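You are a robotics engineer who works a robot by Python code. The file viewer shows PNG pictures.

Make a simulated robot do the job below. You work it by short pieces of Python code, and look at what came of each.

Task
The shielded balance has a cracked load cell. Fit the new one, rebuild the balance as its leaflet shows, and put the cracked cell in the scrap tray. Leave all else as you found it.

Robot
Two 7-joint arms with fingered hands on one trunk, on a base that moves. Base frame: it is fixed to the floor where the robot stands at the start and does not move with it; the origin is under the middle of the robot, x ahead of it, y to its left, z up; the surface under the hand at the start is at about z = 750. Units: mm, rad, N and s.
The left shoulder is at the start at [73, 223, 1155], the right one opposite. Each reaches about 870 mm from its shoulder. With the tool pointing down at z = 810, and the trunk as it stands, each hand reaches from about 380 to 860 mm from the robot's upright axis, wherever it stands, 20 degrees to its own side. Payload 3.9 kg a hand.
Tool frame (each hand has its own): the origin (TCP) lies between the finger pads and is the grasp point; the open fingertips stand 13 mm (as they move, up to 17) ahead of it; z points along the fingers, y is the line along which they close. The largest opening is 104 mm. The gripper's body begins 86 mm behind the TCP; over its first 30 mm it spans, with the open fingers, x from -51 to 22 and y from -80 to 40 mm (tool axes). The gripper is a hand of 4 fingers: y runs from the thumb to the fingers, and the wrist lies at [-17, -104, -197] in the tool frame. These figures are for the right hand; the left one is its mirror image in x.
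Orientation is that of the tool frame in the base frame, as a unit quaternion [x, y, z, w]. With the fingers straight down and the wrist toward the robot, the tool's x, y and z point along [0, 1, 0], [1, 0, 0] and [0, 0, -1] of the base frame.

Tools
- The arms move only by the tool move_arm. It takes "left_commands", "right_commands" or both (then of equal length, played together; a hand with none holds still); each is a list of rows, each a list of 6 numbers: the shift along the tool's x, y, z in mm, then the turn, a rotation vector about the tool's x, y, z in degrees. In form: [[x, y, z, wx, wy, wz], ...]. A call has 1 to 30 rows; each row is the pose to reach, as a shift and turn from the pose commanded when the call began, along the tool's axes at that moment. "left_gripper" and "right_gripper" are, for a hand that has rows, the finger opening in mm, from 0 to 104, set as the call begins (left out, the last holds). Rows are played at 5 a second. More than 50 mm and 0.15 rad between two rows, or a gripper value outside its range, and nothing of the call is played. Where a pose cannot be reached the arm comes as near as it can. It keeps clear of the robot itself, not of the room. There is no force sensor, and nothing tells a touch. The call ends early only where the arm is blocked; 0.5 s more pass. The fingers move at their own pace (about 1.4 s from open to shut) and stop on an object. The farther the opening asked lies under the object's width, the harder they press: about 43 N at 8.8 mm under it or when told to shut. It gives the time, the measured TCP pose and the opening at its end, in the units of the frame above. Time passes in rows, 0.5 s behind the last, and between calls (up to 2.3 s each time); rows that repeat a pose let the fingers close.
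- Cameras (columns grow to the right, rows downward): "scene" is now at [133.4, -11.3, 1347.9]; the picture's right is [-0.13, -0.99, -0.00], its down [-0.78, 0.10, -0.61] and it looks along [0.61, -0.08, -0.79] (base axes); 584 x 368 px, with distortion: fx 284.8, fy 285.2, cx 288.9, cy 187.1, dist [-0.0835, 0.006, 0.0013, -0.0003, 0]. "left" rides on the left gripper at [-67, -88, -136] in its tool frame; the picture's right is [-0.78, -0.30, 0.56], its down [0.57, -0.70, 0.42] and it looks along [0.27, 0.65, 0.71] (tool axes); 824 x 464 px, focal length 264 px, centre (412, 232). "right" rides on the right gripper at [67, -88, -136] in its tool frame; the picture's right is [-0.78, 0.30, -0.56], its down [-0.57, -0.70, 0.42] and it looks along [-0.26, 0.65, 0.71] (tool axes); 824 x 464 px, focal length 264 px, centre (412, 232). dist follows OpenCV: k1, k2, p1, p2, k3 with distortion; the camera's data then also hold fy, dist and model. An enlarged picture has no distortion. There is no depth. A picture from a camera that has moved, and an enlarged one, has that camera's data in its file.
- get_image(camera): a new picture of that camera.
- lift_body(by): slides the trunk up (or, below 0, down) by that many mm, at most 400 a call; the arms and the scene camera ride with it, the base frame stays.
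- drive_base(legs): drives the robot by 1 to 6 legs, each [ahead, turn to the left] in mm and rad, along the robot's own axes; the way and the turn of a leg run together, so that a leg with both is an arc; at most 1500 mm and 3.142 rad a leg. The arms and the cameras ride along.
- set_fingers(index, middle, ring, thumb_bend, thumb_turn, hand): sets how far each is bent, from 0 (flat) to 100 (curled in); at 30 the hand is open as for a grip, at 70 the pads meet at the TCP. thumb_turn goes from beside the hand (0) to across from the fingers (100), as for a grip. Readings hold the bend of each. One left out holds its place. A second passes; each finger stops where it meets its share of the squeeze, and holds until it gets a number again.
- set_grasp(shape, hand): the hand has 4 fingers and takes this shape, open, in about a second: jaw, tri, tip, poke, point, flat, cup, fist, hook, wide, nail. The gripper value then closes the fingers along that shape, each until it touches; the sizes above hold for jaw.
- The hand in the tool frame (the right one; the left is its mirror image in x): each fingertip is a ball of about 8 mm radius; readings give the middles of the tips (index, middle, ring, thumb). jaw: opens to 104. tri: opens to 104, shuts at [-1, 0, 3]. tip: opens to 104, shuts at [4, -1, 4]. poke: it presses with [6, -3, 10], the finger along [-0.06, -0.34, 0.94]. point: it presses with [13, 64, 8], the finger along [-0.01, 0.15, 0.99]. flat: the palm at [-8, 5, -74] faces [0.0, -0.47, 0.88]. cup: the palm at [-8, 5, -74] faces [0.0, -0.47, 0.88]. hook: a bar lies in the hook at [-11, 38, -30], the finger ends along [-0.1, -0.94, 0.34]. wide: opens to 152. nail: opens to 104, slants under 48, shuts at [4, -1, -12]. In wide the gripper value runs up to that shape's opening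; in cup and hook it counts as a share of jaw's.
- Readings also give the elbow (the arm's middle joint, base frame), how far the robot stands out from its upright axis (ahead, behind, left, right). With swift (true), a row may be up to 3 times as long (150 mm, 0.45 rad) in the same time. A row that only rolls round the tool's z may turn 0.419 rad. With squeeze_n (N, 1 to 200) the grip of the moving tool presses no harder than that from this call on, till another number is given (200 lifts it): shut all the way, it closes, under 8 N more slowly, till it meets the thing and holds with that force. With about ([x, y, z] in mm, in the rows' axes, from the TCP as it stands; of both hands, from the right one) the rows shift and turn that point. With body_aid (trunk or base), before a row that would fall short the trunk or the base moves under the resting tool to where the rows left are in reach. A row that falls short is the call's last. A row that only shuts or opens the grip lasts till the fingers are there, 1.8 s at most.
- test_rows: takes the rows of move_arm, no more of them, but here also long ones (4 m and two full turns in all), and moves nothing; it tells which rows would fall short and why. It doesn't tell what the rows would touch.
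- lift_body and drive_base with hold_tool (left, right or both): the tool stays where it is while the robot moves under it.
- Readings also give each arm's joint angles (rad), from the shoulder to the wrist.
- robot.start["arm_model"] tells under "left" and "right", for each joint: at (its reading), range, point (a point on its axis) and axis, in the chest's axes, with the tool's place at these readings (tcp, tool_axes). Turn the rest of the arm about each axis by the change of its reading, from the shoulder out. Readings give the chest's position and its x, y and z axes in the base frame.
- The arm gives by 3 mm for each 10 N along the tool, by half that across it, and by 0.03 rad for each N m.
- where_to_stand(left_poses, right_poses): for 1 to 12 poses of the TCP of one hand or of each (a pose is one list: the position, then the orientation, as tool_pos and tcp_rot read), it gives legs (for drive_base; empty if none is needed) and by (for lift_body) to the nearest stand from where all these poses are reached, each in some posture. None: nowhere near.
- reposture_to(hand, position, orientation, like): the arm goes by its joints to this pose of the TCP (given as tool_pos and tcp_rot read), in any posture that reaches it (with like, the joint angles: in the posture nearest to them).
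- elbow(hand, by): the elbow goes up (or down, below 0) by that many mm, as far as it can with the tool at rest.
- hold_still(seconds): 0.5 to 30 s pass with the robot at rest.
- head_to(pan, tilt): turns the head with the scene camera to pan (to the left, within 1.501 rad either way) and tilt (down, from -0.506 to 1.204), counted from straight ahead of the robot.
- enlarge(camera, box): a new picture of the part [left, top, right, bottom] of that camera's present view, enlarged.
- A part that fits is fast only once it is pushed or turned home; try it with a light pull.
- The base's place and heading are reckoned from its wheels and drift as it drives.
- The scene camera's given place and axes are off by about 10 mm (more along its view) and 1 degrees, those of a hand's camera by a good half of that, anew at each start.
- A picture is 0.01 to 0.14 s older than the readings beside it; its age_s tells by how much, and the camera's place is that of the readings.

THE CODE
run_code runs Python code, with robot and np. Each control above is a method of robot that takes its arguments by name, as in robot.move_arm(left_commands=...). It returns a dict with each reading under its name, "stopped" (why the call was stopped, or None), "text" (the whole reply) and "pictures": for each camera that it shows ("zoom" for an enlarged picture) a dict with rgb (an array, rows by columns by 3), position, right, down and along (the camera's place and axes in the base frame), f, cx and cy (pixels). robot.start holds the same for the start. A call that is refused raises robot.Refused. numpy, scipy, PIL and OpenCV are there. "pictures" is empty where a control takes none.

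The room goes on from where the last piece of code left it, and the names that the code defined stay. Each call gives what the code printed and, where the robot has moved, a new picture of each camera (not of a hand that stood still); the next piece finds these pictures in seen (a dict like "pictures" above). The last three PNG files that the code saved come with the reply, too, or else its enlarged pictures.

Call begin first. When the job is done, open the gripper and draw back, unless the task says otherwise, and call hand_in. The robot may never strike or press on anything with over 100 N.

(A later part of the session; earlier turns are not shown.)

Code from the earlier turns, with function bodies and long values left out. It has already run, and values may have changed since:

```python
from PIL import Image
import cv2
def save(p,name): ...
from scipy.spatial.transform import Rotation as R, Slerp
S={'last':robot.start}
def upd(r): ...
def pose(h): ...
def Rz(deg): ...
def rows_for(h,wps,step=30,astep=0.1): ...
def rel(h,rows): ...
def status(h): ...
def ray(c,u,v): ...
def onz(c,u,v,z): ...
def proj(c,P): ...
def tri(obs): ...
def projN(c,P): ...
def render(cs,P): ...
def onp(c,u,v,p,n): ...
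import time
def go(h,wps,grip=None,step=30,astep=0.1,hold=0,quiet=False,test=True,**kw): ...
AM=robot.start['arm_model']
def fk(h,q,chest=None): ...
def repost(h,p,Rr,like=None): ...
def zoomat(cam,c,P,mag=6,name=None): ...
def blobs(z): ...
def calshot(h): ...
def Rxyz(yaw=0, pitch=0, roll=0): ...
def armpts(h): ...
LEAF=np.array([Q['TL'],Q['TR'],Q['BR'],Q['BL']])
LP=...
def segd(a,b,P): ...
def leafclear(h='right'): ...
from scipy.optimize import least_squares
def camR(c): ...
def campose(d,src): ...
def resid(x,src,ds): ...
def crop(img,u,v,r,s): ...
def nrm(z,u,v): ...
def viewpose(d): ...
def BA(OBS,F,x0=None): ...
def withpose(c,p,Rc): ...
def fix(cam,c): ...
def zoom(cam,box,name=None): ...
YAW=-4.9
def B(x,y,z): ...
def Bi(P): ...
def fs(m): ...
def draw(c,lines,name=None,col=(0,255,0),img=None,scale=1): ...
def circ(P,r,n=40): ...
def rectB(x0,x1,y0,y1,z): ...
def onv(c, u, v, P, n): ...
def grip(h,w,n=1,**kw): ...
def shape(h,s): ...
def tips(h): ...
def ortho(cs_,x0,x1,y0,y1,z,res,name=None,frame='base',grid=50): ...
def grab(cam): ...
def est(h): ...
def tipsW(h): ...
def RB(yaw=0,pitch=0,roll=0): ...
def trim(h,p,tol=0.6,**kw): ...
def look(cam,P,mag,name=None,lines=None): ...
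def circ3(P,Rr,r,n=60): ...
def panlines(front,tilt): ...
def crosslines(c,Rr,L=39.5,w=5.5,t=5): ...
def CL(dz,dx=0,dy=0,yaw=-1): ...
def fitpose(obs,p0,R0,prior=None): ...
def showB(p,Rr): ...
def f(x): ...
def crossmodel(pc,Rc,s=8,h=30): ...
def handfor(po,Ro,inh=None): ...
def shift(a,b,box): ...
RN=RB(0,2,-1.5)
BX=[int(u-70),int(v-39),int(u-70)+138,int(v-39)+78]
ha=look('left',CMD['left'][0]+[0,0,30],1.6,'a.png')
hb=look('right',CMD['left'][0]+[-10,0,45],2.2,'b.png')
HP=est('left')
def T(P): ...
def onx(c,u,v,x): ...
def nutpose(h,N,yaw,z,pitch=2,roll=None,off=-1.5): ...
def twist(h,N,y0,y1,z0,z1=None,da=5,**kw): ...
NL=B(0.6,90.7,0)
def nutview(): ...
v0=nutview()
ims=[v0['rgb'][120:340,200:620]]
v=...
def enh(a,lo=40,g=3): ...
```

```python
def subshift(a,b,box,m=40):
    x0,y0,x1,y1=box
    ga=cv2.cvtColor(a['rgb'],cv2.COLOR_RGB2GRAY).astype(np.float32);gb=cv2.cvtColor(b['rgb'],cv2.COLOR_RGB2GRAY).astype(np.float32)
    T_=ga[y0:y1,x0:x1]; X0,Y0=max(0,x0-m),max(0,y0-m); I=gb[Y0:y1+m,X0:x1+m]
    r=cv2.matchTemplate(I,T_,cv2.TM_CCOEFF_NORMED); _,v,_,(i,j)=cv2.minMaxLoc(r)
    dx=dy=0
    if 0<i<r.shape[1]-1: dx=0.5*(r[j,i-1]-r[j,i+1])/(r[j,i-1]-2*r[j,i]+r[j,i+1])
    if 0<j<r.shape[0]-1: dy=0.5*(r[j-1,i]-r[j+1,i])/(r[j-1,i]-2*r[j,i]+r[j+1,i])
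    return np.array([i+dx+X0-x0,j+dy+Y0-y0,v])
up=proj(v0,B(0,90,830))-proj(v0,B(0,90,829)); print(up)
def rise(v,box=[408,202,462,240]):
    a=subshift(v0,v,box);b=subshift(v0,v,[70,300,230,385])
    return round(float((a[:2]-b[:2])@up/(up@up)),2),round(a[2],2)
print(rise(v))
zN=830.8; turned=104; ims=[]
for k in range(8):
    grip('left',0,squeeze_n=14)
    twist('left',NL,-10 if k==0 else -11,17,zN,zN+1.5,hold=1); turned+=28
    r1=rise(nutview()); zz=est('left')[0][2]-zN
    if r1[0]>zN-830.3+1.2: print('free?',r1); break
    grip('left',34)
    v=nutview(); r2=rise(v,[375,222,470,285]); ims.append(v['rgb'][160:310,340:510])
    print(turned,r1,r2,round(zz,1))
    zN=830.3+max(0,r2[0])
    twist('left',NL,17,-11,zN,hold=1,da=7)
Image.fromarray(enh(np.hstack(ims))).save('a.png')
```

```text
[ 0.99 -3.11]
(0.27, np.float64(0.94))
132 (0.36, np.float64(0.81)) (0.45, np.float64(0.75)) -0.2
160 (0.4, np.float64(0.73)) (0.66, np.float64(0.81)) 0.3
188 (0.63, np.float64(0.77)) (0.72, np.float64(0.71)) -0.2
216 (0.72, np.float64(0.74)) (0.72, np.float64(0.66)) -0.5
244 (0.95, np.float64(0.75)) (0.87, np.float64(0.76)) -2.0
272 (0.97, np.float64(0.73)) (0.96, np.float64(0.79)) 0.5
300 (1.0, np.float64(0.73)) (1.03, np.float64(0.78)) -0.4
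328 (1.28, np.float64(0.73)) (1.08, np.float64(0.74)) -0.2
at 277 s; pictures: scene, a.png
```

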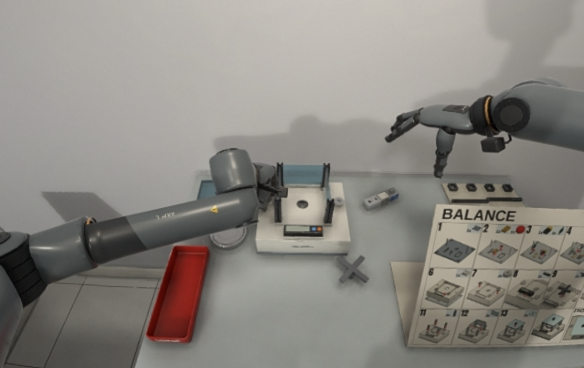

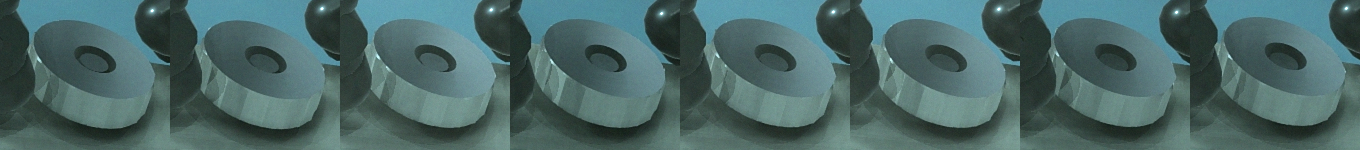

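```python
t0=time.time(); ims=[]
def unscrewL(n):
    global zN,turned
    for k in range(n):
        grip('left',0,squeeze_n=14)
        twist('left',NL,-11,17,zN,zN+2.0,hold=1); turned+=28
        r1=rise(nutview()); zz=est('left')[0][2]-zN
        if r1[0]>zN-830.3+1.1: print('free?',turned,r1,zz); return True
        grip('left',34)
        v=nutview(); r2=rise(v,[375,222,470,285]); ims.append(v['rgb'][150:300,340:510])
        print(turned,r1,r2,round(zz,1))
        zN=830.3+0.5*(max(0,r2[0])+turned/360*1.25)
        twist('left',NL,17,-11,zN,hold=1,da=7)
unscrewL(10); print(time.time()-t0)
Image.fromarray(enh(np.hstack(ims))).save('a.png')
```

```text
356 (1.27, np.float64(0.71)) (1.18, np.float64(0.77)) -1.4
384 (1.42, np.float64(0.71)) (1.21, np.float64(0.76)) 0.8
412 (1.49, np.float64(0.68)) (1.44, np.float64(0.77)) 0.5
440 (1.62, np.float64(0.7)) (1.46, np.float64(0.77)) 0.3
468 (1.65, np.float64(0.68)) (1.58, np.float64(0.78)) -0.0
496 (1.73, np.float64(0.66)) (1.71, np.float64(0.77)) 0.5
524 (1.72, np.float64(0.66)) (1.83, np.float64(0.76)) 0.8
552 (2.0, np.float64(0.67)) (1.95, np.float64(0.76)) -0.6
580 (2.17, np.float64(0.64)) (1.91, np.float64(0.78)) 0.1
608 (2.23, np.float64(0.63)) (1.99, np.float64(0.78)) -0.6
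125.63517022132874
at 336 s; pictures: scene, a.png
```

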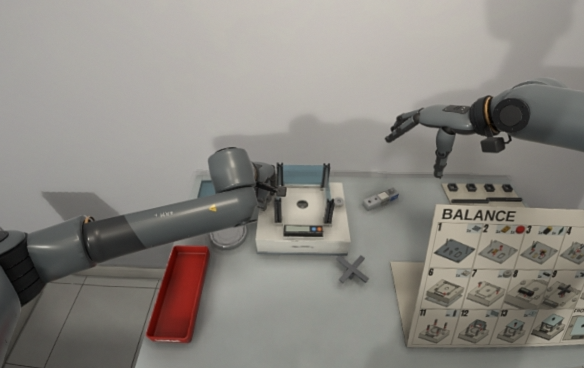

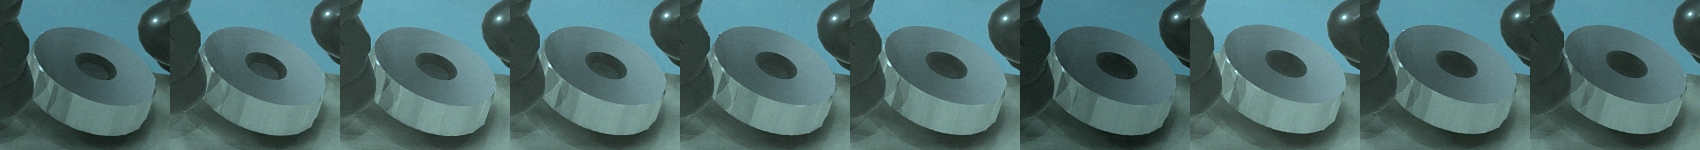

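```python
ims=[]; fr=unscrewL(20)
Image.fromarray(enh(np.hstack((ims+[nutview()['rgb'][150:300,340:510]])[-9:]))).save('a.png')
```

```text
636 (2.26, np.float64(0.63)) (2.18, np.float64(0.78)) -0.3
664 (2.4, np.float64(0.64)) (2.24, np.float64(0.78)) 0.3
692 (2.43, np.float64(0.62)) (2.3, np.float64(0.79)) -0.2
720 (2.61, np.float64(0.65)) (2.48, np.float64(0.77)) 0.1
748 (2.71, np.float64(0.65)) (2.53, np.float64(0.77)) 0.0
776 (2.72, np.float64(0.64)) (2.57, np.float64(0.74)) 0.2
804 (2.82, np.float64(0.64)) (2.56, np.float64(0.78)) -0.1
832 (2.91, np.float64(0.65)) (2.76, np.float64(0.76)) -1.6
860 (2.95, np.float64(0.63)) (2.9, np.float64(0.78)) 0.4
888 (3.07, np.float64(0.64)) (2.88, np.float64(0.72)) -0.2
916 (3.16, np.float64(0.64)) (2.99, np.float64(0.76)) 0.2
944 (3.24, np.float64(0.63)) (3.02, np.float64(0.7)) 1.0
972 (3.38, np.float64(0.6)) (3.11, np.float64(0.77)) 1.0
1000 (3.48, np.float64(0.62)) (3.25, np.float64(0.75)) -1.4
1028 (3.59, np.float64(0.64)) (3.29, np.float64(0.74)) 0.9
1056 (3.64, np.float64(0.62)) (3.38, np.float64(0.74)) 0.1
1084 (3.65, np.float64(0.64)) (3.5, np.float64(0.74)) -0.5
1112 (3.77, np.float64(0.64)) (3.51, np.float64(0.75)) -0.1
1140 (3.88, np.float64(0.62)) (3.64, np.float64(0.79)) -0.8
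1168 (3.93, np.float64(0.61)) (3.68, np.float64(0.68)) -0.3
at 457 s; pictures: scene, a.png
```

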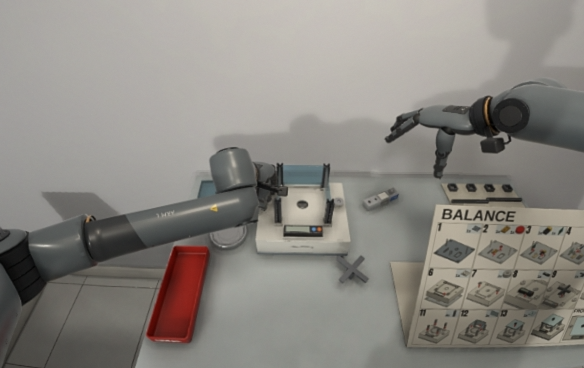

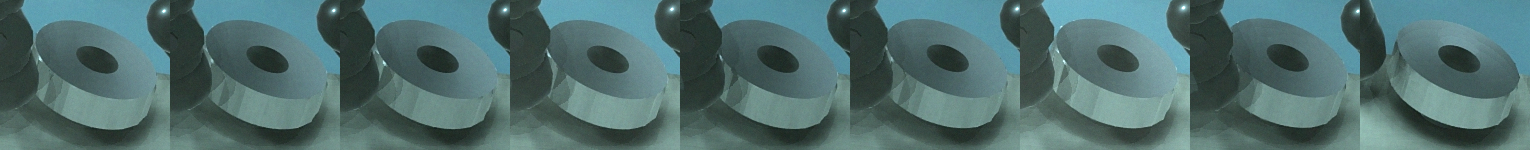

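```python
lastr=3.93
def unscrewL(n):
    global zN,turned,lastr
    for k in range(n):
        grip('left',0,squeeze_n=14)
        twist('left',NL,-11,17,zN,zN+2.2,hold=1); turned+=28
        r1=rise(nutview()); zz=est('left')[0][2]-zN
        if r1[0]>lastr+0.7 or r1[1]<0.4: print('free?',turned,r1,zz); return True
        lastr=r1[0]
        grip('left',34)
        print(turned,r1[0],round(zz,1),end=' | ')
        zN=830.3+max(0,lastr-2.5)
        twist('left',NL,17,-11,zN,hold=1,da=7)
        ims.append(nutview()['rgb'][135:300,340:510])
ims=[]; fr=unscrewL(24)
Image.fromarray(enh(np.hstack((ims+[nutview()['rgb'][135:300,340:510]])[-9:]))).save('a.png')
```

```text
1196 4.09 -0.9 | 1224 4.17 0.2 | 1252 4.2 0.2 | 1280 4.36 -0.1 | 1308 4.49 0.8 | 1336 4.56 -0.1 | 1364 4.57 -1.0 | 1392 4.7 -1.3 | 1420 4.76 0.0 | 1448 4.99 -1.0 | 1476 5.03 -0.7 | 1504 5.14 -0.2 | 1532 5.16 0.1 | free? 1560 (6.72, np.float64(0.62)) 0.5485904485896071
at 541 s; pictures: scene, left, a.png
```

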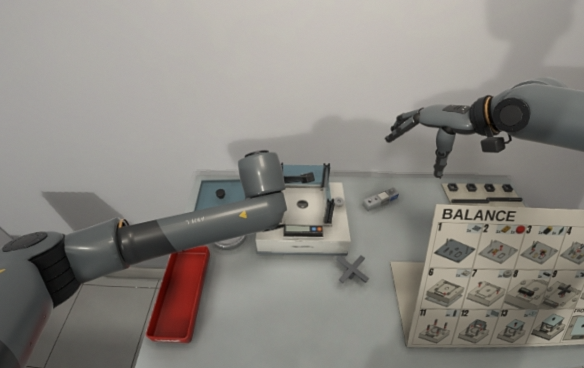

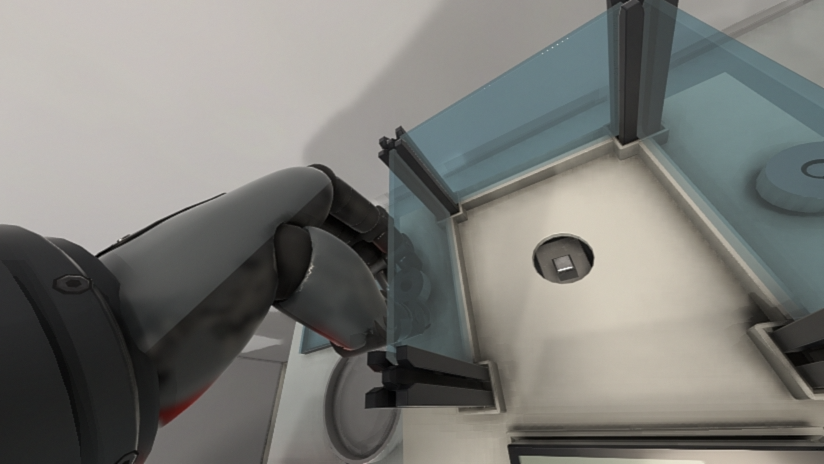

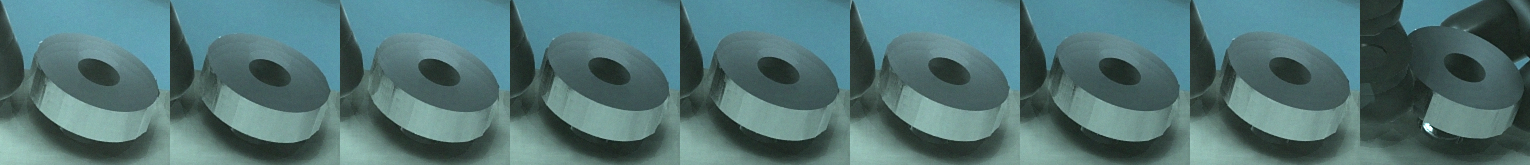

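```python
print(zN); ZFREE_L=zN
twist('left',NL,17,17,zN+2.2,zN+5,hold=0)
go('left',[nutpose('left',NL,17,zN+16)],step=2,hold=1); tips('left')
twist('left',NL,17,0,zN+16,zN+30,hold=1); tips('left')
look('left',B(0,89.7,845),5,'a.png');look('right',B(0,89.7,838),6,'b.png');
```

```text
832.9599999999999
left pos [609.7  18.7 848.1] err [ 2.62 -0.93 -0.86] aerr [-0.1 -0.2  0.1] w 12.4 q [0.958, 0.602, -1.199, 1.752, 0.415, -1.459, 1.557] t 542.8
left tri w 12.4 bend [65.0, 70.0, 100.0, 60.0, 100.0] tips [[-8.1, 12.7, 4.9], [10.3, 9.1, 3.8], [29.4, -4.7, -64.5], [0.6, -21.8, 2.7]]
left tri w 12.4 bend [65.0, 69.0, 100.0, 60.0, 100.0] tips [[-8.1, 12.7, 4.9], [10.3, 9.1, 3.8], [29.4, -4.7, -64.5], [-0.6, -22.2, 3.7]]
at 544 s; pictures: scene, left, a.png, b.png
```

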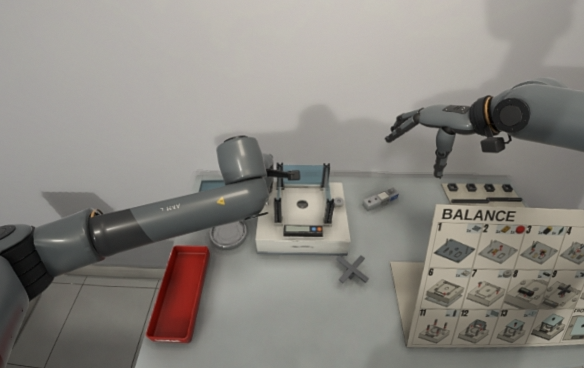

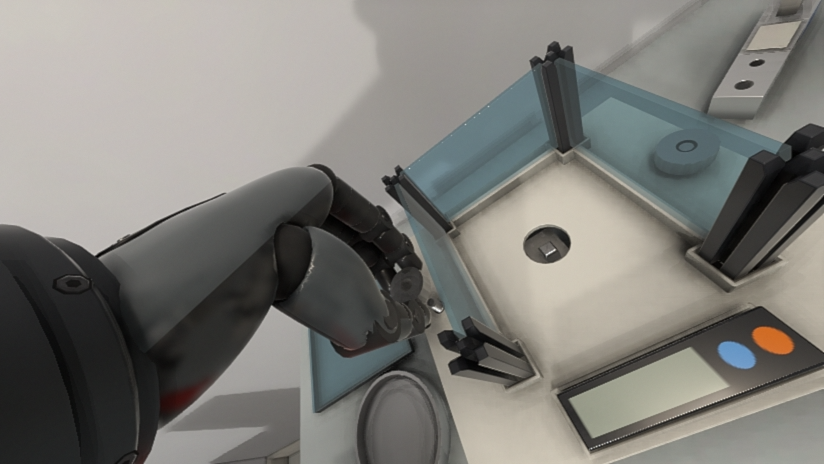

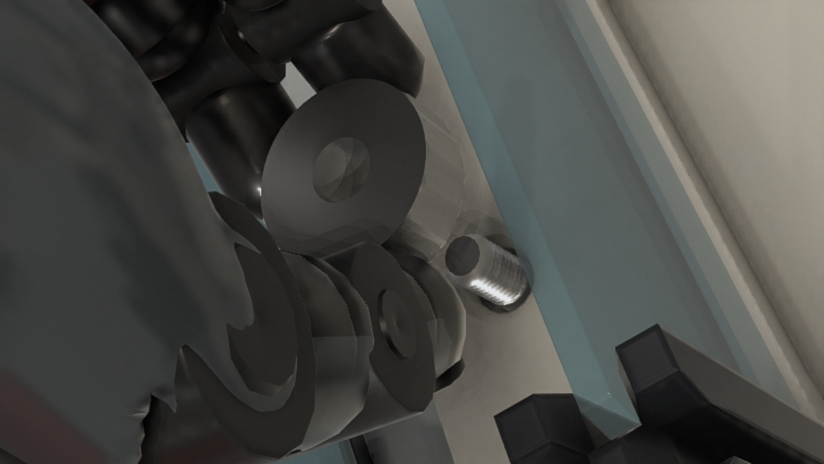

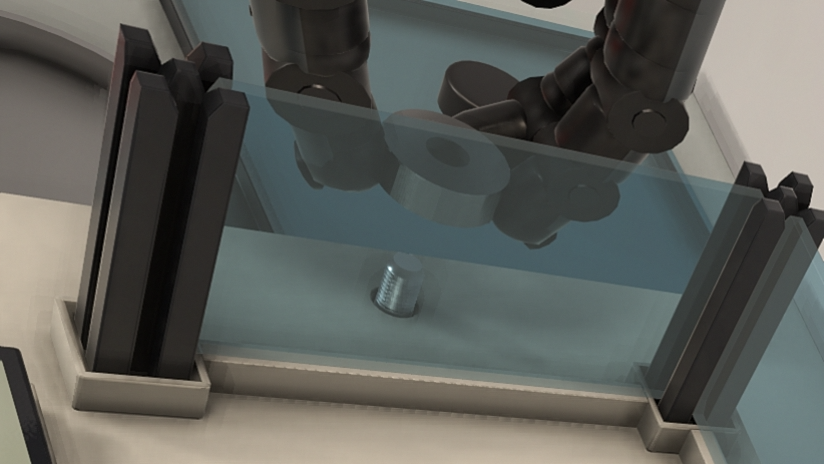

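```python
go('left',[(B(0,120,865),RN),(np.array([490,105,865.]),RN),(np.array([482,105,775.]),RB(0,0,0))],step=12,hold=1)
go('left',[(np.array([482,105,764.]),None)],step=3,hold=1); tips('left')
look('left',[482,105,757],5,'a.png')
grip('left',0,n=1,squeeze_n=4);grip('left',36)
go('left',[(np.array([482,105,800.]),None)],step=8,hold=1)
vn1=look('left',[482,105,757],5,'b.png',[circ([481,103,762],12.7)])
```

```text
left pos [483.1 103.6 770.6] err [ 1.1 -1.4 -4.4] aerr [ 0.1 -0.5 -0. ] w 12.4 q [0.616, 1.012, -1.283, 2.168, 0.194, -1.183, 1.438] t 548.8
left pos [485.6 105.5 764.3] err [3.6 0.5 0.3] aerr [ 0.2 -0.  -0.1] w 13.0 q [0.609, 1.0, -1.285, 2.143, 0.188, -1.168, 1.436] t 550.3
left tri w 13.0 bend [66.0, 69.0, 100.0, 60.0, 100.0] tips [[-8.1, 12.7, 4.9], [10.3, 9.1, 3.8], [29.4, -4.7, -64.5], [2.2, -21.6, 2.5]]
left pos [484.7 105.2 799.9] err [ 2.7  0.2 -0.1] aerr [ 0.2  0.2 -0. ] w 36.8 q [0.651, 1.047, -1.248, 2.229, 0.272, -1.225, 1.417] t 554.0
at 554 s; pictures: scene, left, a.png, b.png
```

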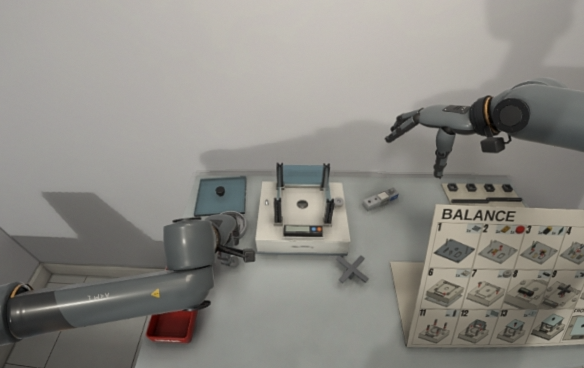

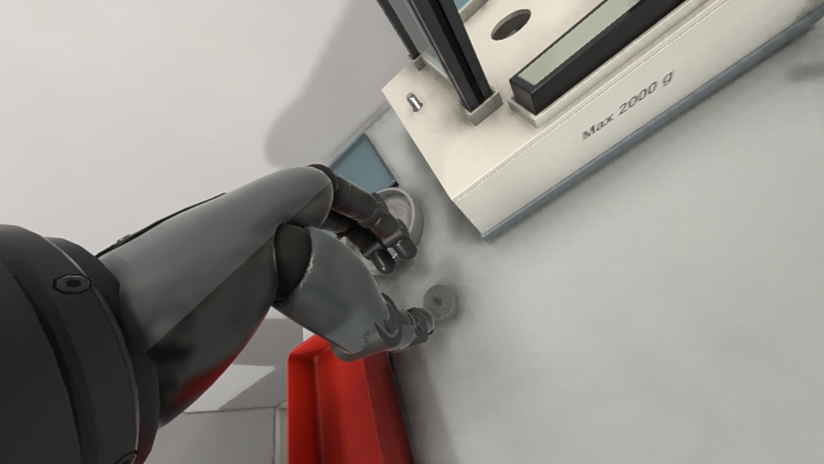

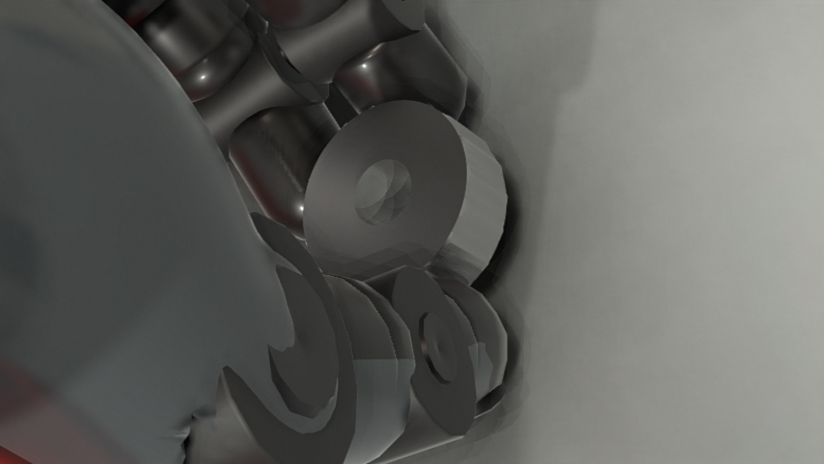

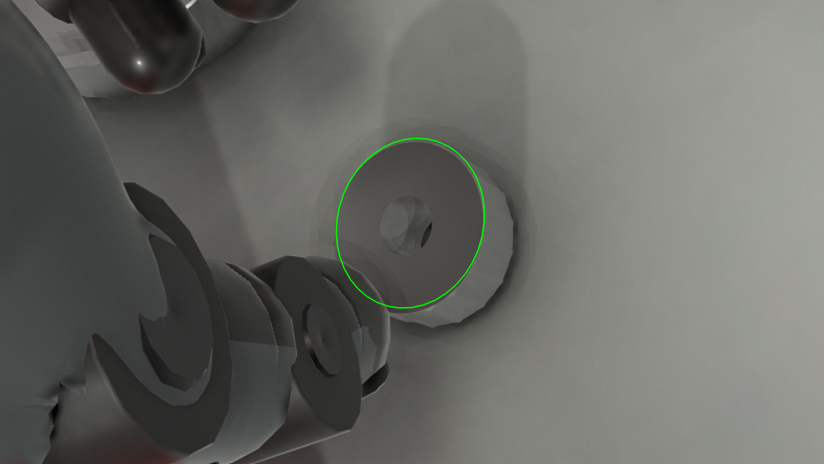

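```python
NUT1=np.array([481,103.5,762.])
RNG=np.array(AM['right']['range'])
def ik(h,p,Rr,q0,fixi=None,fixv=None,chest=None):
    def f(q):
        pp,RR,_=fk(h,q,chest)
        o=np.r_[pp-p,200*(RR*Rr.inv()).as_rotvec(),0.3*(q-q0)]
        return o if fixi is None else np.r_[o,100*(q[fixi]-fixv)]
    s=least_squares(f,np.clip(q0,RNG[:,0]+.01,RNG[:,1]-.01),bounds=(RNG[:,0],RNG[:,1]))
    return s.x,np.linalg.norm(s.fun[:6])
def clear_q(h,q,chest=None):
    tp,_,p=fk(h,q,chest)
    return np.array([segd(p[1],p[3],LP),segd(p[3],p[5],LP),segd(p[5],p[6],LP),segd(p[6],tp,LP)]).round(0)
def scan(h,p,Rr,q0,chest=None,vals=(0.4,0.7,1.0,1.3,1.6,1.9,2.2)):
    q=np.array(q0,float)
    for v in vals:
        q1,e=ik(h,p,Rr,q,1,v,chest)
        if e<2: q=q1
        print(v,q1,round(e,1),'elbow',fk(h,q1,chest)[2][3].round(0),clear_q(h,q1,chest))
NR=B(0.5,-89.6,0)
qL=[0.93,0.6,-1.21,1.74,0.39,-1.42,1.55]
for yaw in(-17,11): print(yaw);scan('right',*nutpose('right',NR,yaw,830),qL)
print(S['right_joint angles'],S['right_elbow'])
```

```text
-17
0.4 [ 0.35  0.4  -0.56  1.84 -0.05 -1.54  1.06] 0.0 elbow [ 201. -313.  910.] [143.  72. 140. 145.]
0.7 [ 0.51  0.7  -0.81  1.9   0.2  -1.5   1.35] 0.0 elbow [ 233. -379.  967.] [141.  57. 140. 145.]
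1.0 [ 0.9   1.   -1.27  1.96  0.46 -1.35  1.72] 0.0 elbow [ 278. -421. 1076.] [158.  59. 140. 145.]
1.3 [ 1.28  1.11 -1.72  2.02  0.57 -1.15  1.96] 8.8 elbow [ 299. -421. 1161.] [200.  78. 129. 134.]
1.6 [ 1.27  1.17 -1.72  2.05  0.55 -1.1   1.96] 20.2 elbow [ 288. -432. 1166.] [210.  75. 114. 120.]
1.9 [ 1.26  1.22 -1.72  2.09  0.52 -1.05  1.97] 31.5 elbow [ 277. -442. 1170.] [219.  72. 100. 106.]
2.2 [ 1.25  1.27 -1.72  2.12  0.5  -1.    1.97] 42.6 elbow [ 265. -451. 1174.] [229.  68.  86.  93.]
11
0.4 [ 0.28  0.4  -0.41  1.9   0.21 -1.34  0.5 ] 0.0 elbow [ 181. -320.  903.] [155.  48.  95. 119.]
0.7 [ 0.38  0.7  -0.62  1.94  0.37 -1.24  0.77] 0.0 elbow [ 201. -388.  952.] [159.  35.  95. 119.]
1.0 [ 0.61  1.   -0.95  1.97  0.5  -1.07  1.07] 0.0 elbow [ 232. -437. 1034.] [173.  34.  95. 119.]
1.3 [ 1.24  1.22 -1.71  2.01  0.52 -0.77  1.54] 3.4 elbow [ 276. -442. 1166.] [217.  58.  91. 115.]
1.6 [ 1.23  1.26 -1.72  2.03  0.49 -0.73  1.55] 14.1 elbow [ 266. -451. 1170.] [226.  54.  78. 103.]
1.9 [ 1.22  1.31 -1.72  2.06  0.46 -0.69  1.56] 24.6 elbow [ 256. -458. 1173.] [234.  51.  66.  91.]
2.2 [ 1.21  1.35 -1.72  2.08  0.43 -0.65  1.58] 35.0 elbow [ 246. -465. 1177.] [244.  47.  56.  79.]
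[-0.873, 2.1, 0.78, 2.014, 2.04, -0.431, -0.159] [131.9, -475.0, 1280.2]
at 554 s; pictures: none, as the robot has not moved
```

```python
def ik_el(h,p,Rr,q0,el,chest=None,w=0.05):
    def f(q):
        pp,RR,pts=fk(h,q,chest)
        return np.r_[pp-p,200*(RR*Rr.inv()).as_rotvec(),w*(pts[3]-el),0.05*(q-q0)]
    s=least_squares(f,np.clip(q0,RNG[:,0]+.06,RNG[:,1]-.06),bounds=(RNG[:,0]+.05,RNG[:,1]-.05))
    return s.x,np.linalg.norm(s.fun[:6])
qH=np.array([-0.8,2.0,0.8,1.9,2.0,-0.4,-0.1])
for dz in(0,100,180):
    ch=np.array([0,0,1155+dz])
    for yaw in(-17,11):
        for q0,el in((qH,[250,-300,1450+dz]),(qH,[250,-450,1250+dz]),(np.array([0.9,1,-1.2,1.9,.5,-1.3,1.7]),[300,-420,1160+dz]),(np.array([0.2,1.3,-0.3,1.9,.9,-0.9,0.7]),[200,-480,1100+dz])):
            q,e=ik_el('right',*nutpose('right',NR,yaw,830),q0,np.array(el),ch)
            print(dz,yaw,q,round(e,1),fk('right',q,ch)[2][3].round(0),clear_q('right',q,ch))
```

```text
0 -17 [-1.1   2.52  0.64  2.14  0.58 -0.63  2.25] 90.3 [ 230. -411. 1292.] [347.  87.  62.  61.]
0 -17 [-1.1   2.52  0.64  2.14  0.58 -0.63  2.25] 90.3 [ 230. -411. 1292.] [347.  86.  62.  61.]
0 -17 [ 1.28  1.08 -1.71  1.99  0.59 -1.19  1.95] 0.0 [ 306. -413. 1156.] [193.  80. 140. 145.]
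0 -17 [ 0.9   1.01 -1.28  1.97  0.47 -1.35  1.72] 0.4 [ 278. -421. 1076.] [159.  59. 140. 144.]
0 11 [-1.1   2.52  0.57  2.05  0.31 -0.35  2.08] 75.3 [ 229. -413. 1291.] [346.  72.  57.  59.]
0 11 [-1.1   2.52  0.57  2.05  0.31 -0.35  2.08] 75.3 [ 229. -413. 1291.] [346.  72.  57.  58.]
0 11 [ 1.29  1.21 -1.76  2.    0.52 -0.76  1.56] 0.1 [ 281. -437. 1172.] [219.  61.  95. 119.]
0 11 [ 0.82  1.13 -1.2   1.99  0.53 -0.96  1.24] 0.2 [ 250. -448. 1085.] [185.  42.  95. 119.]
100 -17 [-1.1   2.52  0.47  2.13  0.33 -0.5   2.46] 156.7 [ 228. -415. 1389.] [430. 139.  93.  57.]
100 -17 [-1.1   2.52  0.47  2.13  0.33 -0.5   2.46] 156.7 [ 228. -415. 1389.] [430. 139.  93.  57.]
100 -17 [ 1.25  0.91 -1.93  1.78  0.45 -1.04  2.15] 0.2 [ 327. -380. 1226.] [245. 103. 140. 145.]
100 -17 [ 0.87  0.9  -1.47  1.75  0.32 -1.17  1.86] 0.4 [ 284. -400. 1148.] [201.  81. 140. 144.]
100 11 [-1.1   2.52  0.43  2.04 -0.05 -0.31  2.4 ] 147.8 [ 228. -416. 1388.] [430. 136.  93.  59.]
100 11 [-1.1   2.52  0.43  2.04 -0.05 -0.31  2.4 ] 147.8 [ 228. -416. 1388.] [430. 136.  93.  59.]
100 11 [ 1.28  1.01 -2.02  1.75  0.23 -0.61  1.91] 0.1 [ 312. -403. 1243.] [265.  76.  95. 119.]
100 11 [ 0.83  1.02 -1.44  1.77  0.32 -0.77  1.44] 0.3 [ 263. -427. 1161.] [222.  59.  95. 119.]
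180 -17 [-1.1   2.52  0.37  2.12  0.19 -0.44  2.58] 217.4 [ 227. -417. 1467.] [498. 201. 152.  62.]
180 -17 [-1.1   2.52  0.37  2.12  0.19 -0.44  2.58] 217.4 [ 227. -417. 1467.] [498. 201. 152.  62.]
180 -17 [ 1.18  0.73 -2.04  1.53  0.37 -0.92  2.29] 0.4 [ 337. -347. 1265.] [280. 116. 140. 144.]
180 -17 [ 0.85  0.76 -1.6   1.51  0.24 -1.03  1.97] 0.5 [ 289. -372. 1200.] [241.  99. 140. 144.]
180 11 [-1.1   2.52  0.54  2.08  2.81  0.3  -0.48] 216.1 [ 229. -414. 1470.] [499. 174. 130.  51.]
180 11 [-1.1   2.52  0.54  2.08  2.81  0.3  -0.48] 216.1 [ 229. -414. 1470.] [499. 173. 130.  51.]
180 11 [ 1.2   0.83 -2.12  1.48  0.03 -0.51  2.18] 0.2 [ 328. -370. 1279.] [295.  84.  95. 119.]
180 11 [ 0.82  0.87 -1.59  1.51  0.15 -0.62  1.62] 0.4 [ 274. -399. 1211.] [257.  71.  95. 119.]
at 554 s; pictures: none, as the robot has not moved
```

```python
go('left',[(np.array([490,110,960.]),None),(np.array([480,60,1000.]),Rxyz(-70,10))],hold=2)
def fk2(h,q,chest=None):
    m=AM[h]; Tr=R.identity(); t=np.zeros(3); out=[]
    c=np.array(S['chest position']) if chest is None else np.array(chest)
    for i in range(7):
        a=np.array(m['axis'][i]);p=np.array(m['point'][i])
        out.append((Tr.apply(p)+t+c,Tr.apply(a)))
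        Ri=R.from_rotvec(a/np.linalg.norm(a)*(q[i]-m['at'][i]))
        t=Tr.apply(p-Ri.apply(p))+t; Tr=Tr*Ri
    return out
def armlines(h):
    J=fk2(h,S[h+'_joint angles'])
    return [[J[3][0],J[4][0],J[5][0],J[6][0],pose(h)[0]],[J[5][0],J[5][0]+100*J[5][1]],[J[5][0],J[5][0]-50*J[5][1]]]
cs=grab('scene');cl=grab('left');cr=grab('right')
draw(cs,armlines('left')+armlines('right')+[list(LEAF)+[LEAF[0]]],'a.png',scale=2)
draw(cl,armlines('right')+[list(LEAF)+[LEAF[0]]],'b.png',scale=2)
draw(cr,armlines('left')+[list(LEAF)+[LEAF[0]]],'c.png',scale=2)
for j in fk2('right',S['right_joint angles']): print(j)
```

```text
left pos [ 481.7   59.3 1001.4] err [ 1.7 -0.7  1.4] aerr [-0.3 -0.3 -0.3] w 36.8 q [0.904, 1.318, -0.789, 2.314, 1.627, -0.833, -0.079] t 558.1
(array([  70.1, -154.1, 1157.5]), array([ 0.  , -0.96,  0.3 ]))
(array([  54.39, -221.43, 1164.49]), array([-0.64,  0.23,  0.73]))
(array([  69.59, -298.43, 1201.62]), array([ 0.18, -0.89,  0.43]))
(array([ 134.29, -474.34, 1283.62]), array([0.08, 0.45, 0.89]))
(array([ 239.92, -443.29, 1258.18]), array([ 0.81,  0.49, -0.32]))
(array([ 457.4 , -383.52, 1176.6 ]), array([ 0.48, -0.87, -0.12]))
(array([ 490.38, -360.37, 1139.2 ]), array([ 0.6 ,  0.42, -0.68]))
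at 558 s; pictures: scene, left, a.png, b.png, c.png
```

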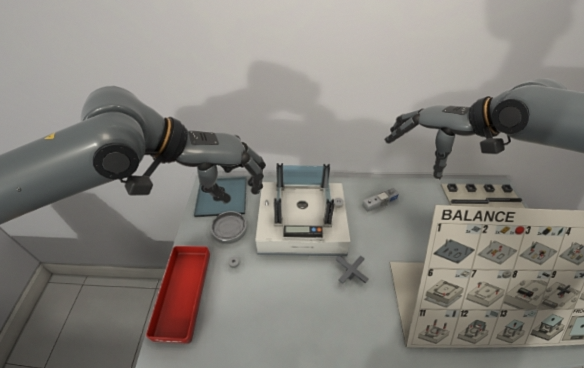

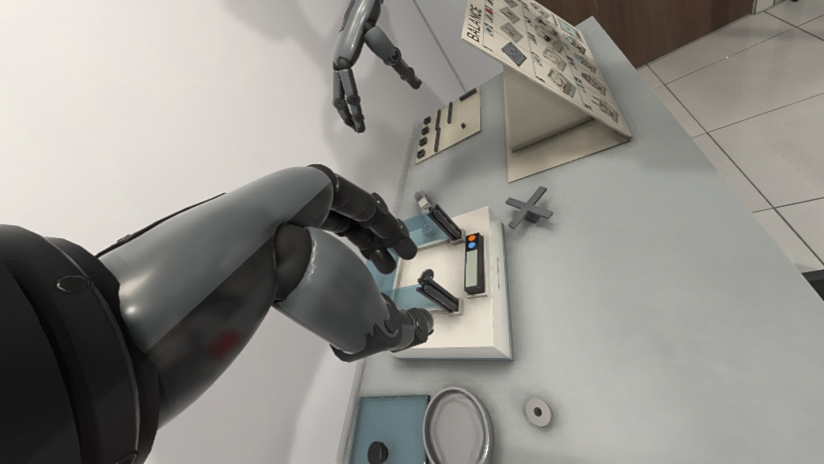

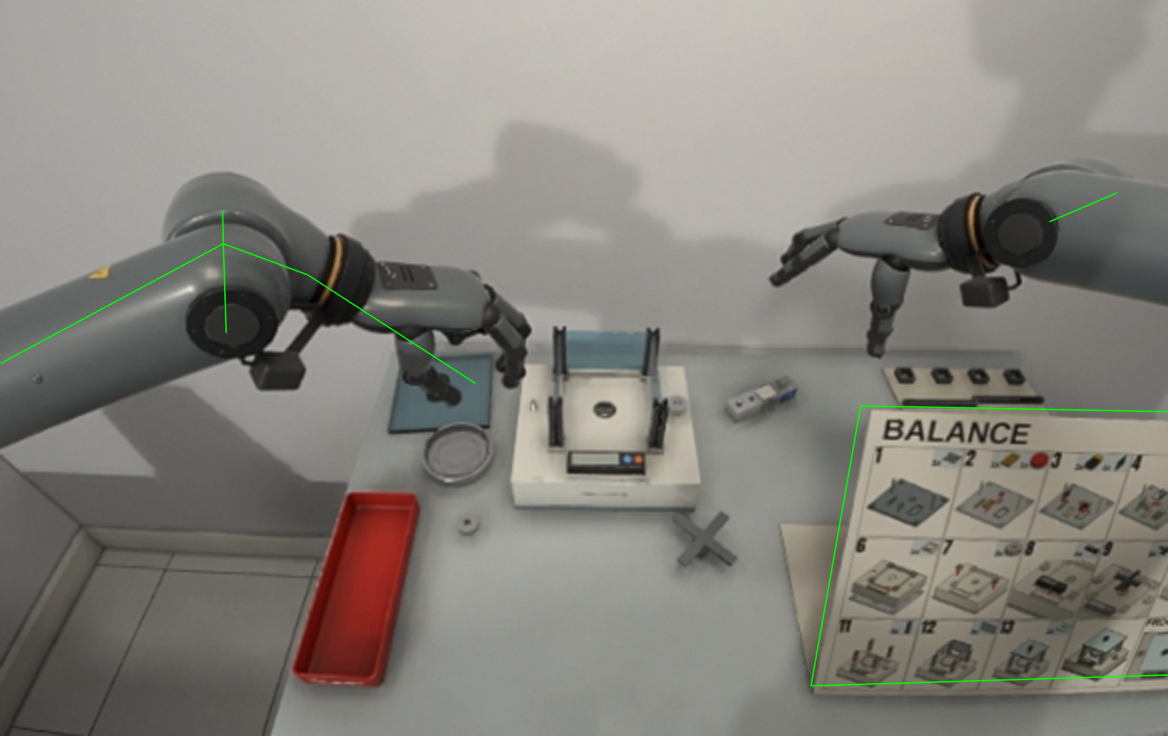

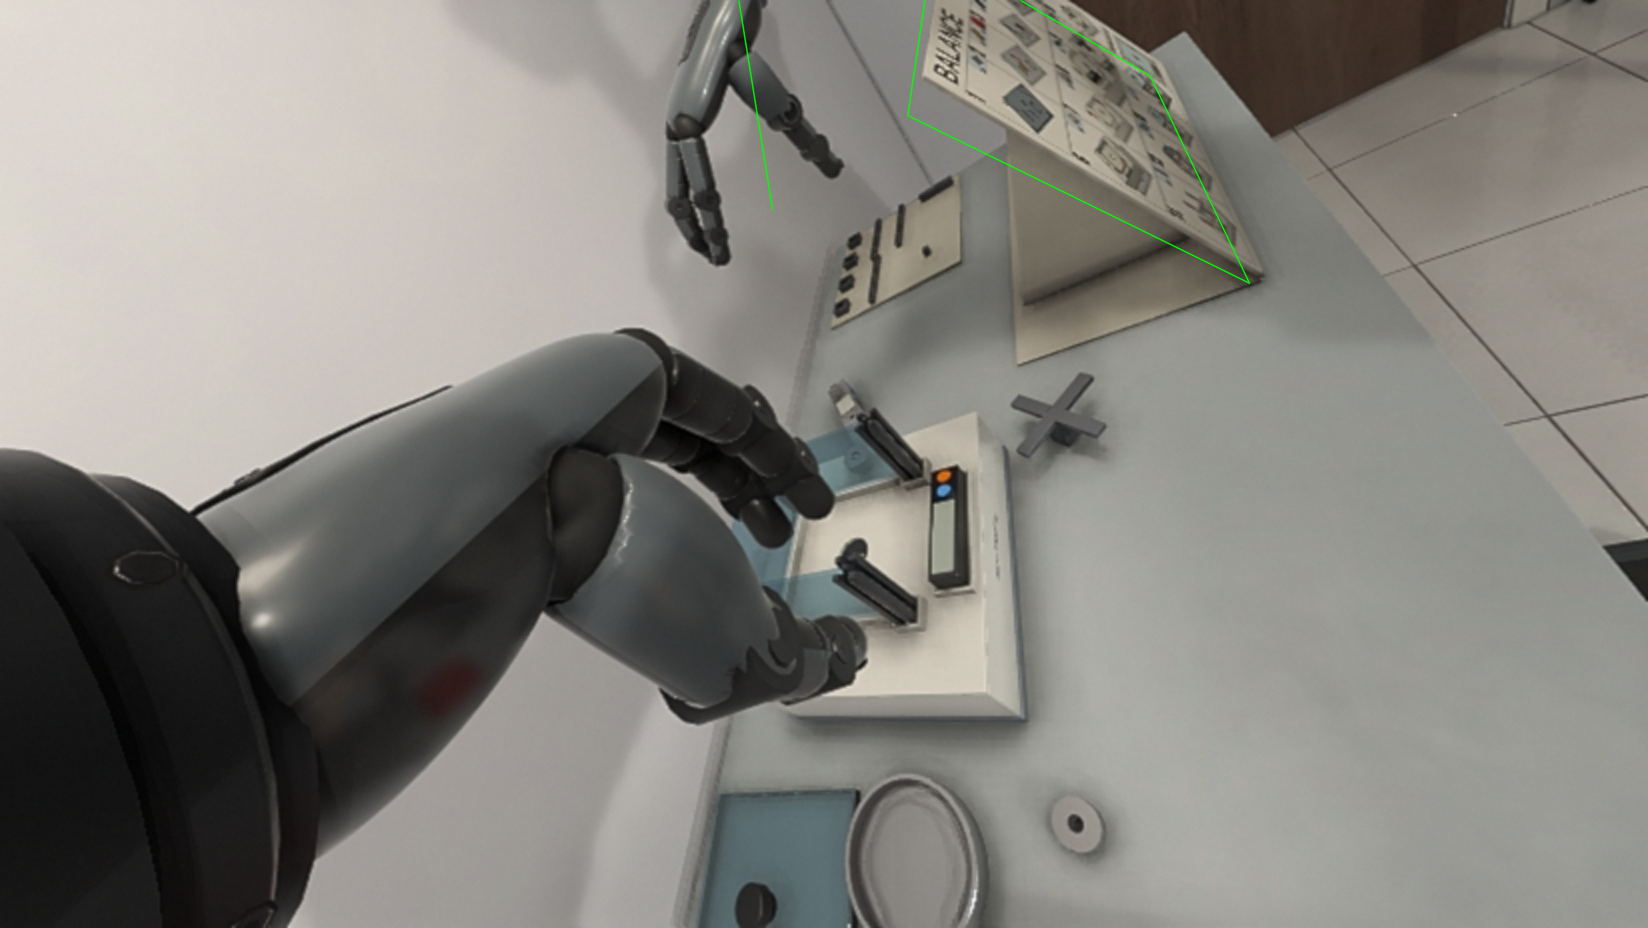

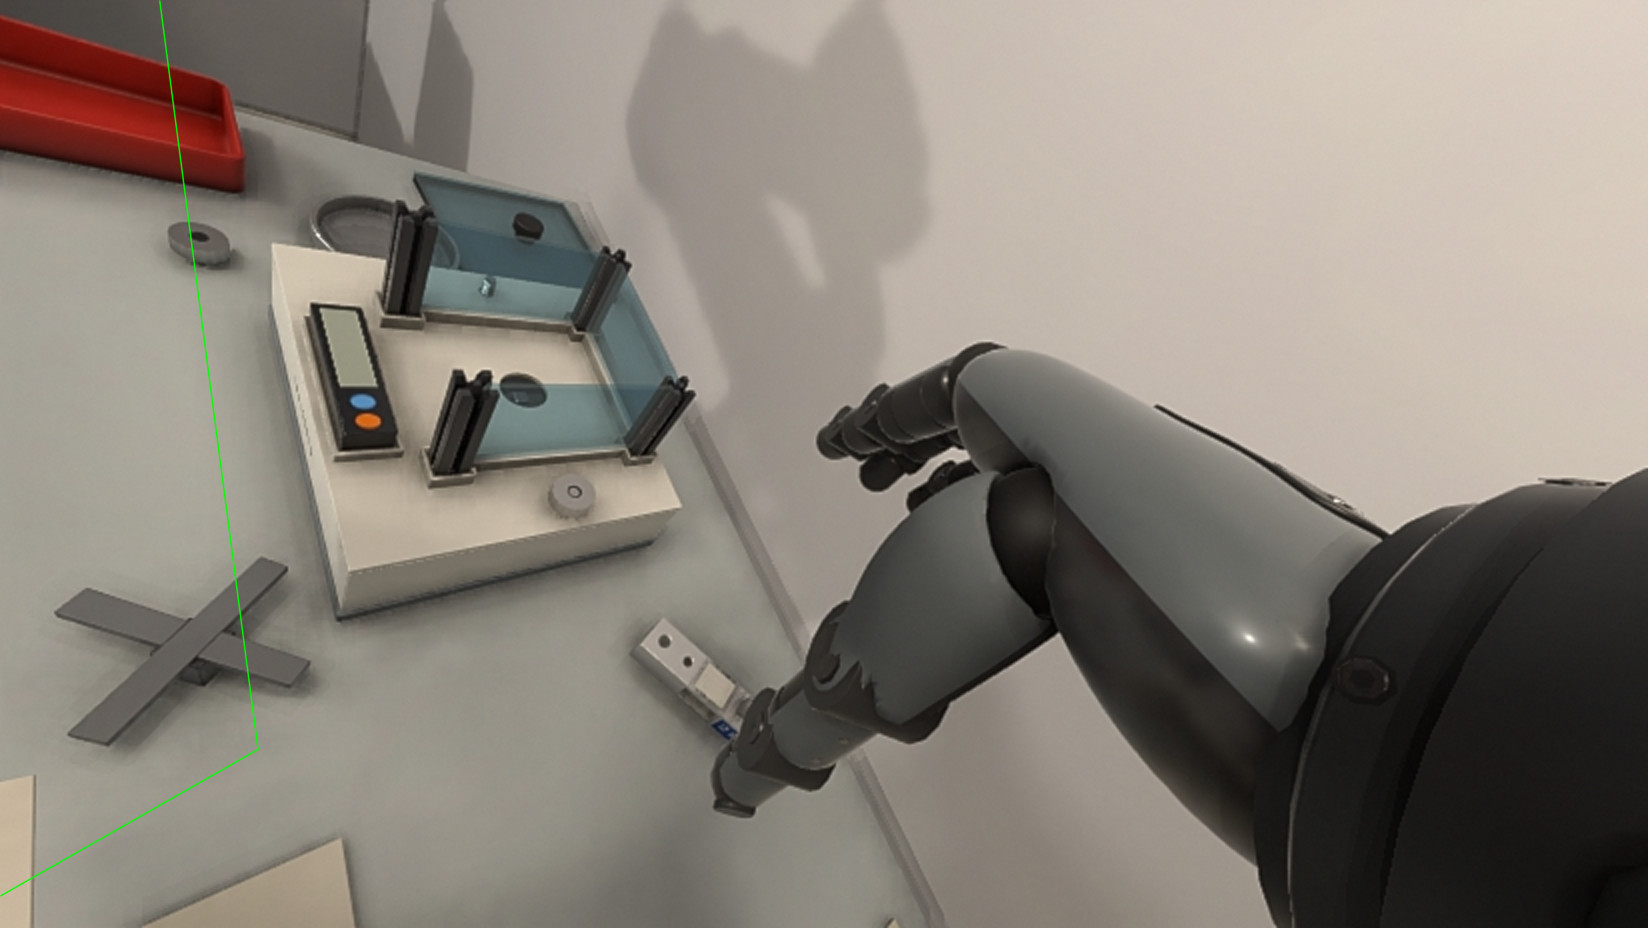

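```python
TLw,e=tri([(cs,435,205),(cl,461.5,37.5)]);print(TLw,e)
BLw,e=tri([(cs,407,347),(cl,631,138)]);print(BLw,e)
dl=Rz(YAW).apply([0,-425,0]); Q={'TL':TLw,'TR':TLw+dl,'BL':BLw,'BR':BLw+dl}
LEAF=np.array([Q['TL'],Q['TR'],Q['BR'],Q['BL']])
_a,_b=np.meshgrid(np.linspace(0,1,44),np.linspace(0,1,31))
LP=(Q['TL']*((1-_a)*(1-_b))[...,None]+Q['TR']*(_a*(1-_b))[...,None]+Q['BL']*((1-_a)*_b)[...,None]+Q['BR']*(_a*_b)[...,None]).reshape(-1,3)
print([(np.dot(fk2(h,S[h+'_joint angles'])[5][0]-fk2(h,S[h+'_joint angles'])[4][0],fk2(h,S[h+'_joint angles'])[5][1])) for h in('left','right')])
def caps(h,q,chest=None):
    J=fk2(h,q,chest); tp,Rt,_=fk(h,q,chest); a6=J[5][1]*np.sign(np.dot(J[5][0]-J[4][0],J[5][1])); s=1 if h=='right' else -1
    return [('upper',J[2][0],J[3][0],60),('elb',J[3][0],J[4][0],60),('fore',J[4][0],J[5][0]-55*a6,48),('barrel',J[5][0]-50*a6,J[5][0]+20*a6,50),('wrist',J[5][0],tp+Rt.apply([-17*s,-60,-135]),48),('palm',tp+Rt.apply([-15*s,-50,-125]),tp+Rt.apply([-15*s,10,-85]),40),('cam',tp+Rt.apply([67*s,-92,-142]),tp+Rt.apply([20*s,-100,-180]),25)]
def clear_q(h,q,chest=None): return {n:int(segd(a,b,LP)-r) for n,a,b,r in caps(h,q,chest)}
im=np.ascontiguousarray(cv2.resize(cs['rgb'],None,fx=2,fy=2))
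for h in('left','right'):
    for n,a,b,r in caps(h,S[h+'_joint angles'])[2:]:
        for t in np.linspace(0,1,4):
            P=a+(b-a)*t; d=(P-cs['position'])@cs['along']
            if d>120 and np.abs(proj(cs,P)-[292,184]).max()<330: cv2.circle(im,tuple((proj(cs,P)*2).astype(int)),int(2*r*cs['f']/d),(0,255,0),1)
Image.fromarray(im).save('a.png')
for dz,dy in((0,0),(100,0),(180,0),(0,120),(100,120)):
    ch=np.array([0,dy,1155+dz])
    for yaw in(-17,11):
        for q0,el in((np.array([0.9,1,-1.2,1.9,.5,-1.3,1.7]),[300,-420+dy,1160+dz]),(np.array([0.6,.7,-0.9,1.9,.3,-1.3,1.3]),[240,-390+dy,1000+dz])):
            q,e=ik_el('right',*nutpose('right',NR,yaw,830),q0,np.array(el),ch)
            print(dz,dy,yaw,q,round(e,1),fk('right',q,ch)[2][3].round(0),clear_q('right',q,ch))
```

```text
[ 415.37 -265.67 1015.78] [1.06 1.06]
[ 267.72 -251.52  753.92] [0.06 0.06]
[np.float64(-61.52517999999995), np.float64(61.62210000000012)]
0 0 -17 [ 1.28  1.08 -1.71  1.99  0.59 -1.19  1.95] 0.0 [ 306. -413. 1156.] {'upper': 110, 'elb': 33, 'fore': -6, 'barrel': 76, 'wrist': 93, 'palm': 132, 'cam': 154}
0 0 -17 [ 0.6   0.8  -0.91  1.92  0.28 -1.47  1.46] 0.0 [ 245. -397.  994.] {'upper': 66, 'elb': 0, 'fore': -14, 'barrel': 91, 'wrist': 93, 'palm': 132, 'cam': 154}
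0 0 11 [ 1.29  1.21 -1.76  2.    0.52 -0.76  1.56] 0.1 [ 281. -437. 1172.] {'upper': 136, 'elb': 49, 'fore': -30, 'barrel': 28, 'wrist': 51, 'palm': 121, 'cam': 104}
0 0 11 [ 0.48  0.87 -0.77  1.96  0.45 -1.15  0.92] 0.1 [ 217. -418.  992.] {'upper': 89, 'elb': 14, 'fore': -23, 'barrel': 48, 'wrist': 51, 'palm': 121, 'cam': 104}
100 0 -17 [ 1.25  0.91 -1.93  1.78  0.45 -1.04  2.15] 0.2 [ 327. -380. 1226.] {'upper': 163, 'elb': 74, 'fore': 11, 'barrel': 66, 'wrist': 93, 'palm': 132, 'cam': 154}
100 0 -17 [ 0.63  0.8  -1.17  1.72  0.21 -1.24  1.65] 0.0 [ 250. -392. 1093.] {'upper': 112, 'elb': 33, 'fore': 1, 'barrel': 89, 'wrist': 93, 'palm': 132, 'cam': 154}
100 0 11 [ 1.28  1.01 -2.02  1.75  0.23 -0.61  1.91] 0.1 [ 312. -403. 1243.] {'upper': 184, 'elb': 86, 'fore': -23, 'barrel': 15, 'wrist': 51, 'palm': 121, 'cam': 104}
100 0 11 [ 0.55  0.89 -1.07  1.75  0.31 -0.88  1.14] 0.1 [ 226. -417. 1099.] {'upper': 133, 'elb': 47, 'fore': -16, 'barrel': 44, 'wrist': 51, 'palm': 121, 'cam': 104}
180 0 -17 [ 1.18  0.73 -2.04  1.53  0.37 -0.92  2.29] 0.4 [ 337. -347. 1265.] {'upper': 199, 'elb': 101, 'fore': 22, 'barrel': 60, 'wrist': 93, 'palm': 132, 'cam': 153}
180 0 -17 [ 0.68  0.72 -1.37  1.49  0.15 -1.06  1.81] 0.1 [ 262. -371. 1166.] {'upper': 147, 'elb': 57, 'fore': 12, 'barrel': 83, 'wrist': 93, 'palm': 132, 'cam': 154}
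180 0 11 [ 1.2   0.83 -2.12  1.48  0.03 -0.51  2.18] 0.2 [ 328. -370. 1279.] {'upper': 214, 'elb': 111, 'fore': -16, 'barrel': 9, 'wrist': 50, 'palm': 121, 'cam': 104}
180 0 11 [ 0.63  0.82 -1.32  1.51  0.17 -0.67  1.37] 0.0 [ 245. -397. 1174.] {'upper': 164, 'elb': 67, 'fore': -15, 'barrel': 36, 'wrist': 51, 'palm': 121, 'cam': 104}
0 120 -17 [ 1.34  1.36 -1.88  2.01  0.55 -0.92  1.89] 0.2 [ 251. -339. 1196.] {'upper': 179, 'elb': 81, 'fore': 26, 'barrel': 80, 'wrist': 94, 'palm': 132, 'cam': 154}
0 120 -17 [ 0.33  0.91 -0.58  1.94  0.32 -1.32  1.19] 0.3 [ 180. -314.  986.] {'upper': 125, 'elb': 39, 'fore': 27, 'barrel': 87, 'wrist': 94, 'palm': 132, 'cam': 154}
0 120 11 [ 1.44  1.43 -2.04  1.95  0.5  -0.45  1.52] 0.3 [ 235. -346. 1215.] {'upper': 204, 'elb': 98, 'fore': -6, 'barrel': 30, 'wrist': 51, 'palm': 121, 'cam': 104}
0 120 11 [ 0.23  0.88 -0.39  1.93  0.6  -1.1   0.55] 0.3 [ 158. -315.  976.] {'upper': 139, 'elb': 50, 'fore': 14, 'barrel': 47, 'wrist': 51, 'palm': 121, 'cam': 104}
100 120 -17 [ 1.34  1.13 -2.15  1.78  0.34 -0.77  2.21] 0.0 [ 294. -305. 1268.] {'upper': 217, 'elb': 112, 'fore': 32, 'barrel': 64, 'wrist': 93, 'palm': 132, 'cam': 154}
100 120 -17 [ 0.43  0.98 -0.94  1.74  0.24 -1.05  1.46] 0.2 [ 194. -321. 1104.] {'upper': 171, 'elb': 75, 'fore': 37, 'barrel': 91, 'wrist': 94, 'palm': 132, 'cam': 154}
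100 120 11 [ 1.4   1.17 -2.29  1.62 -0.16 -0.29  2.3 ] 0.1 [ 287. -312. 1282.] {'upper': 234, 'elb': 124, 'fore': -15, 'barrel': 8, 'wrist': 51, 'palm': 121, 'cam': 104}
100 120 11 [ 0.33  1.01 -0.78  1.74  0.5  -0.74  0.81] 0.3 [ 172. -331. 1103.] {'upper': 189, 'elb': 87, 'fore': 17, 'barrel': 49, 'wrist': 51, 'palm': 121, 'cam': 104}
at 558 s; pictures: a.png
```

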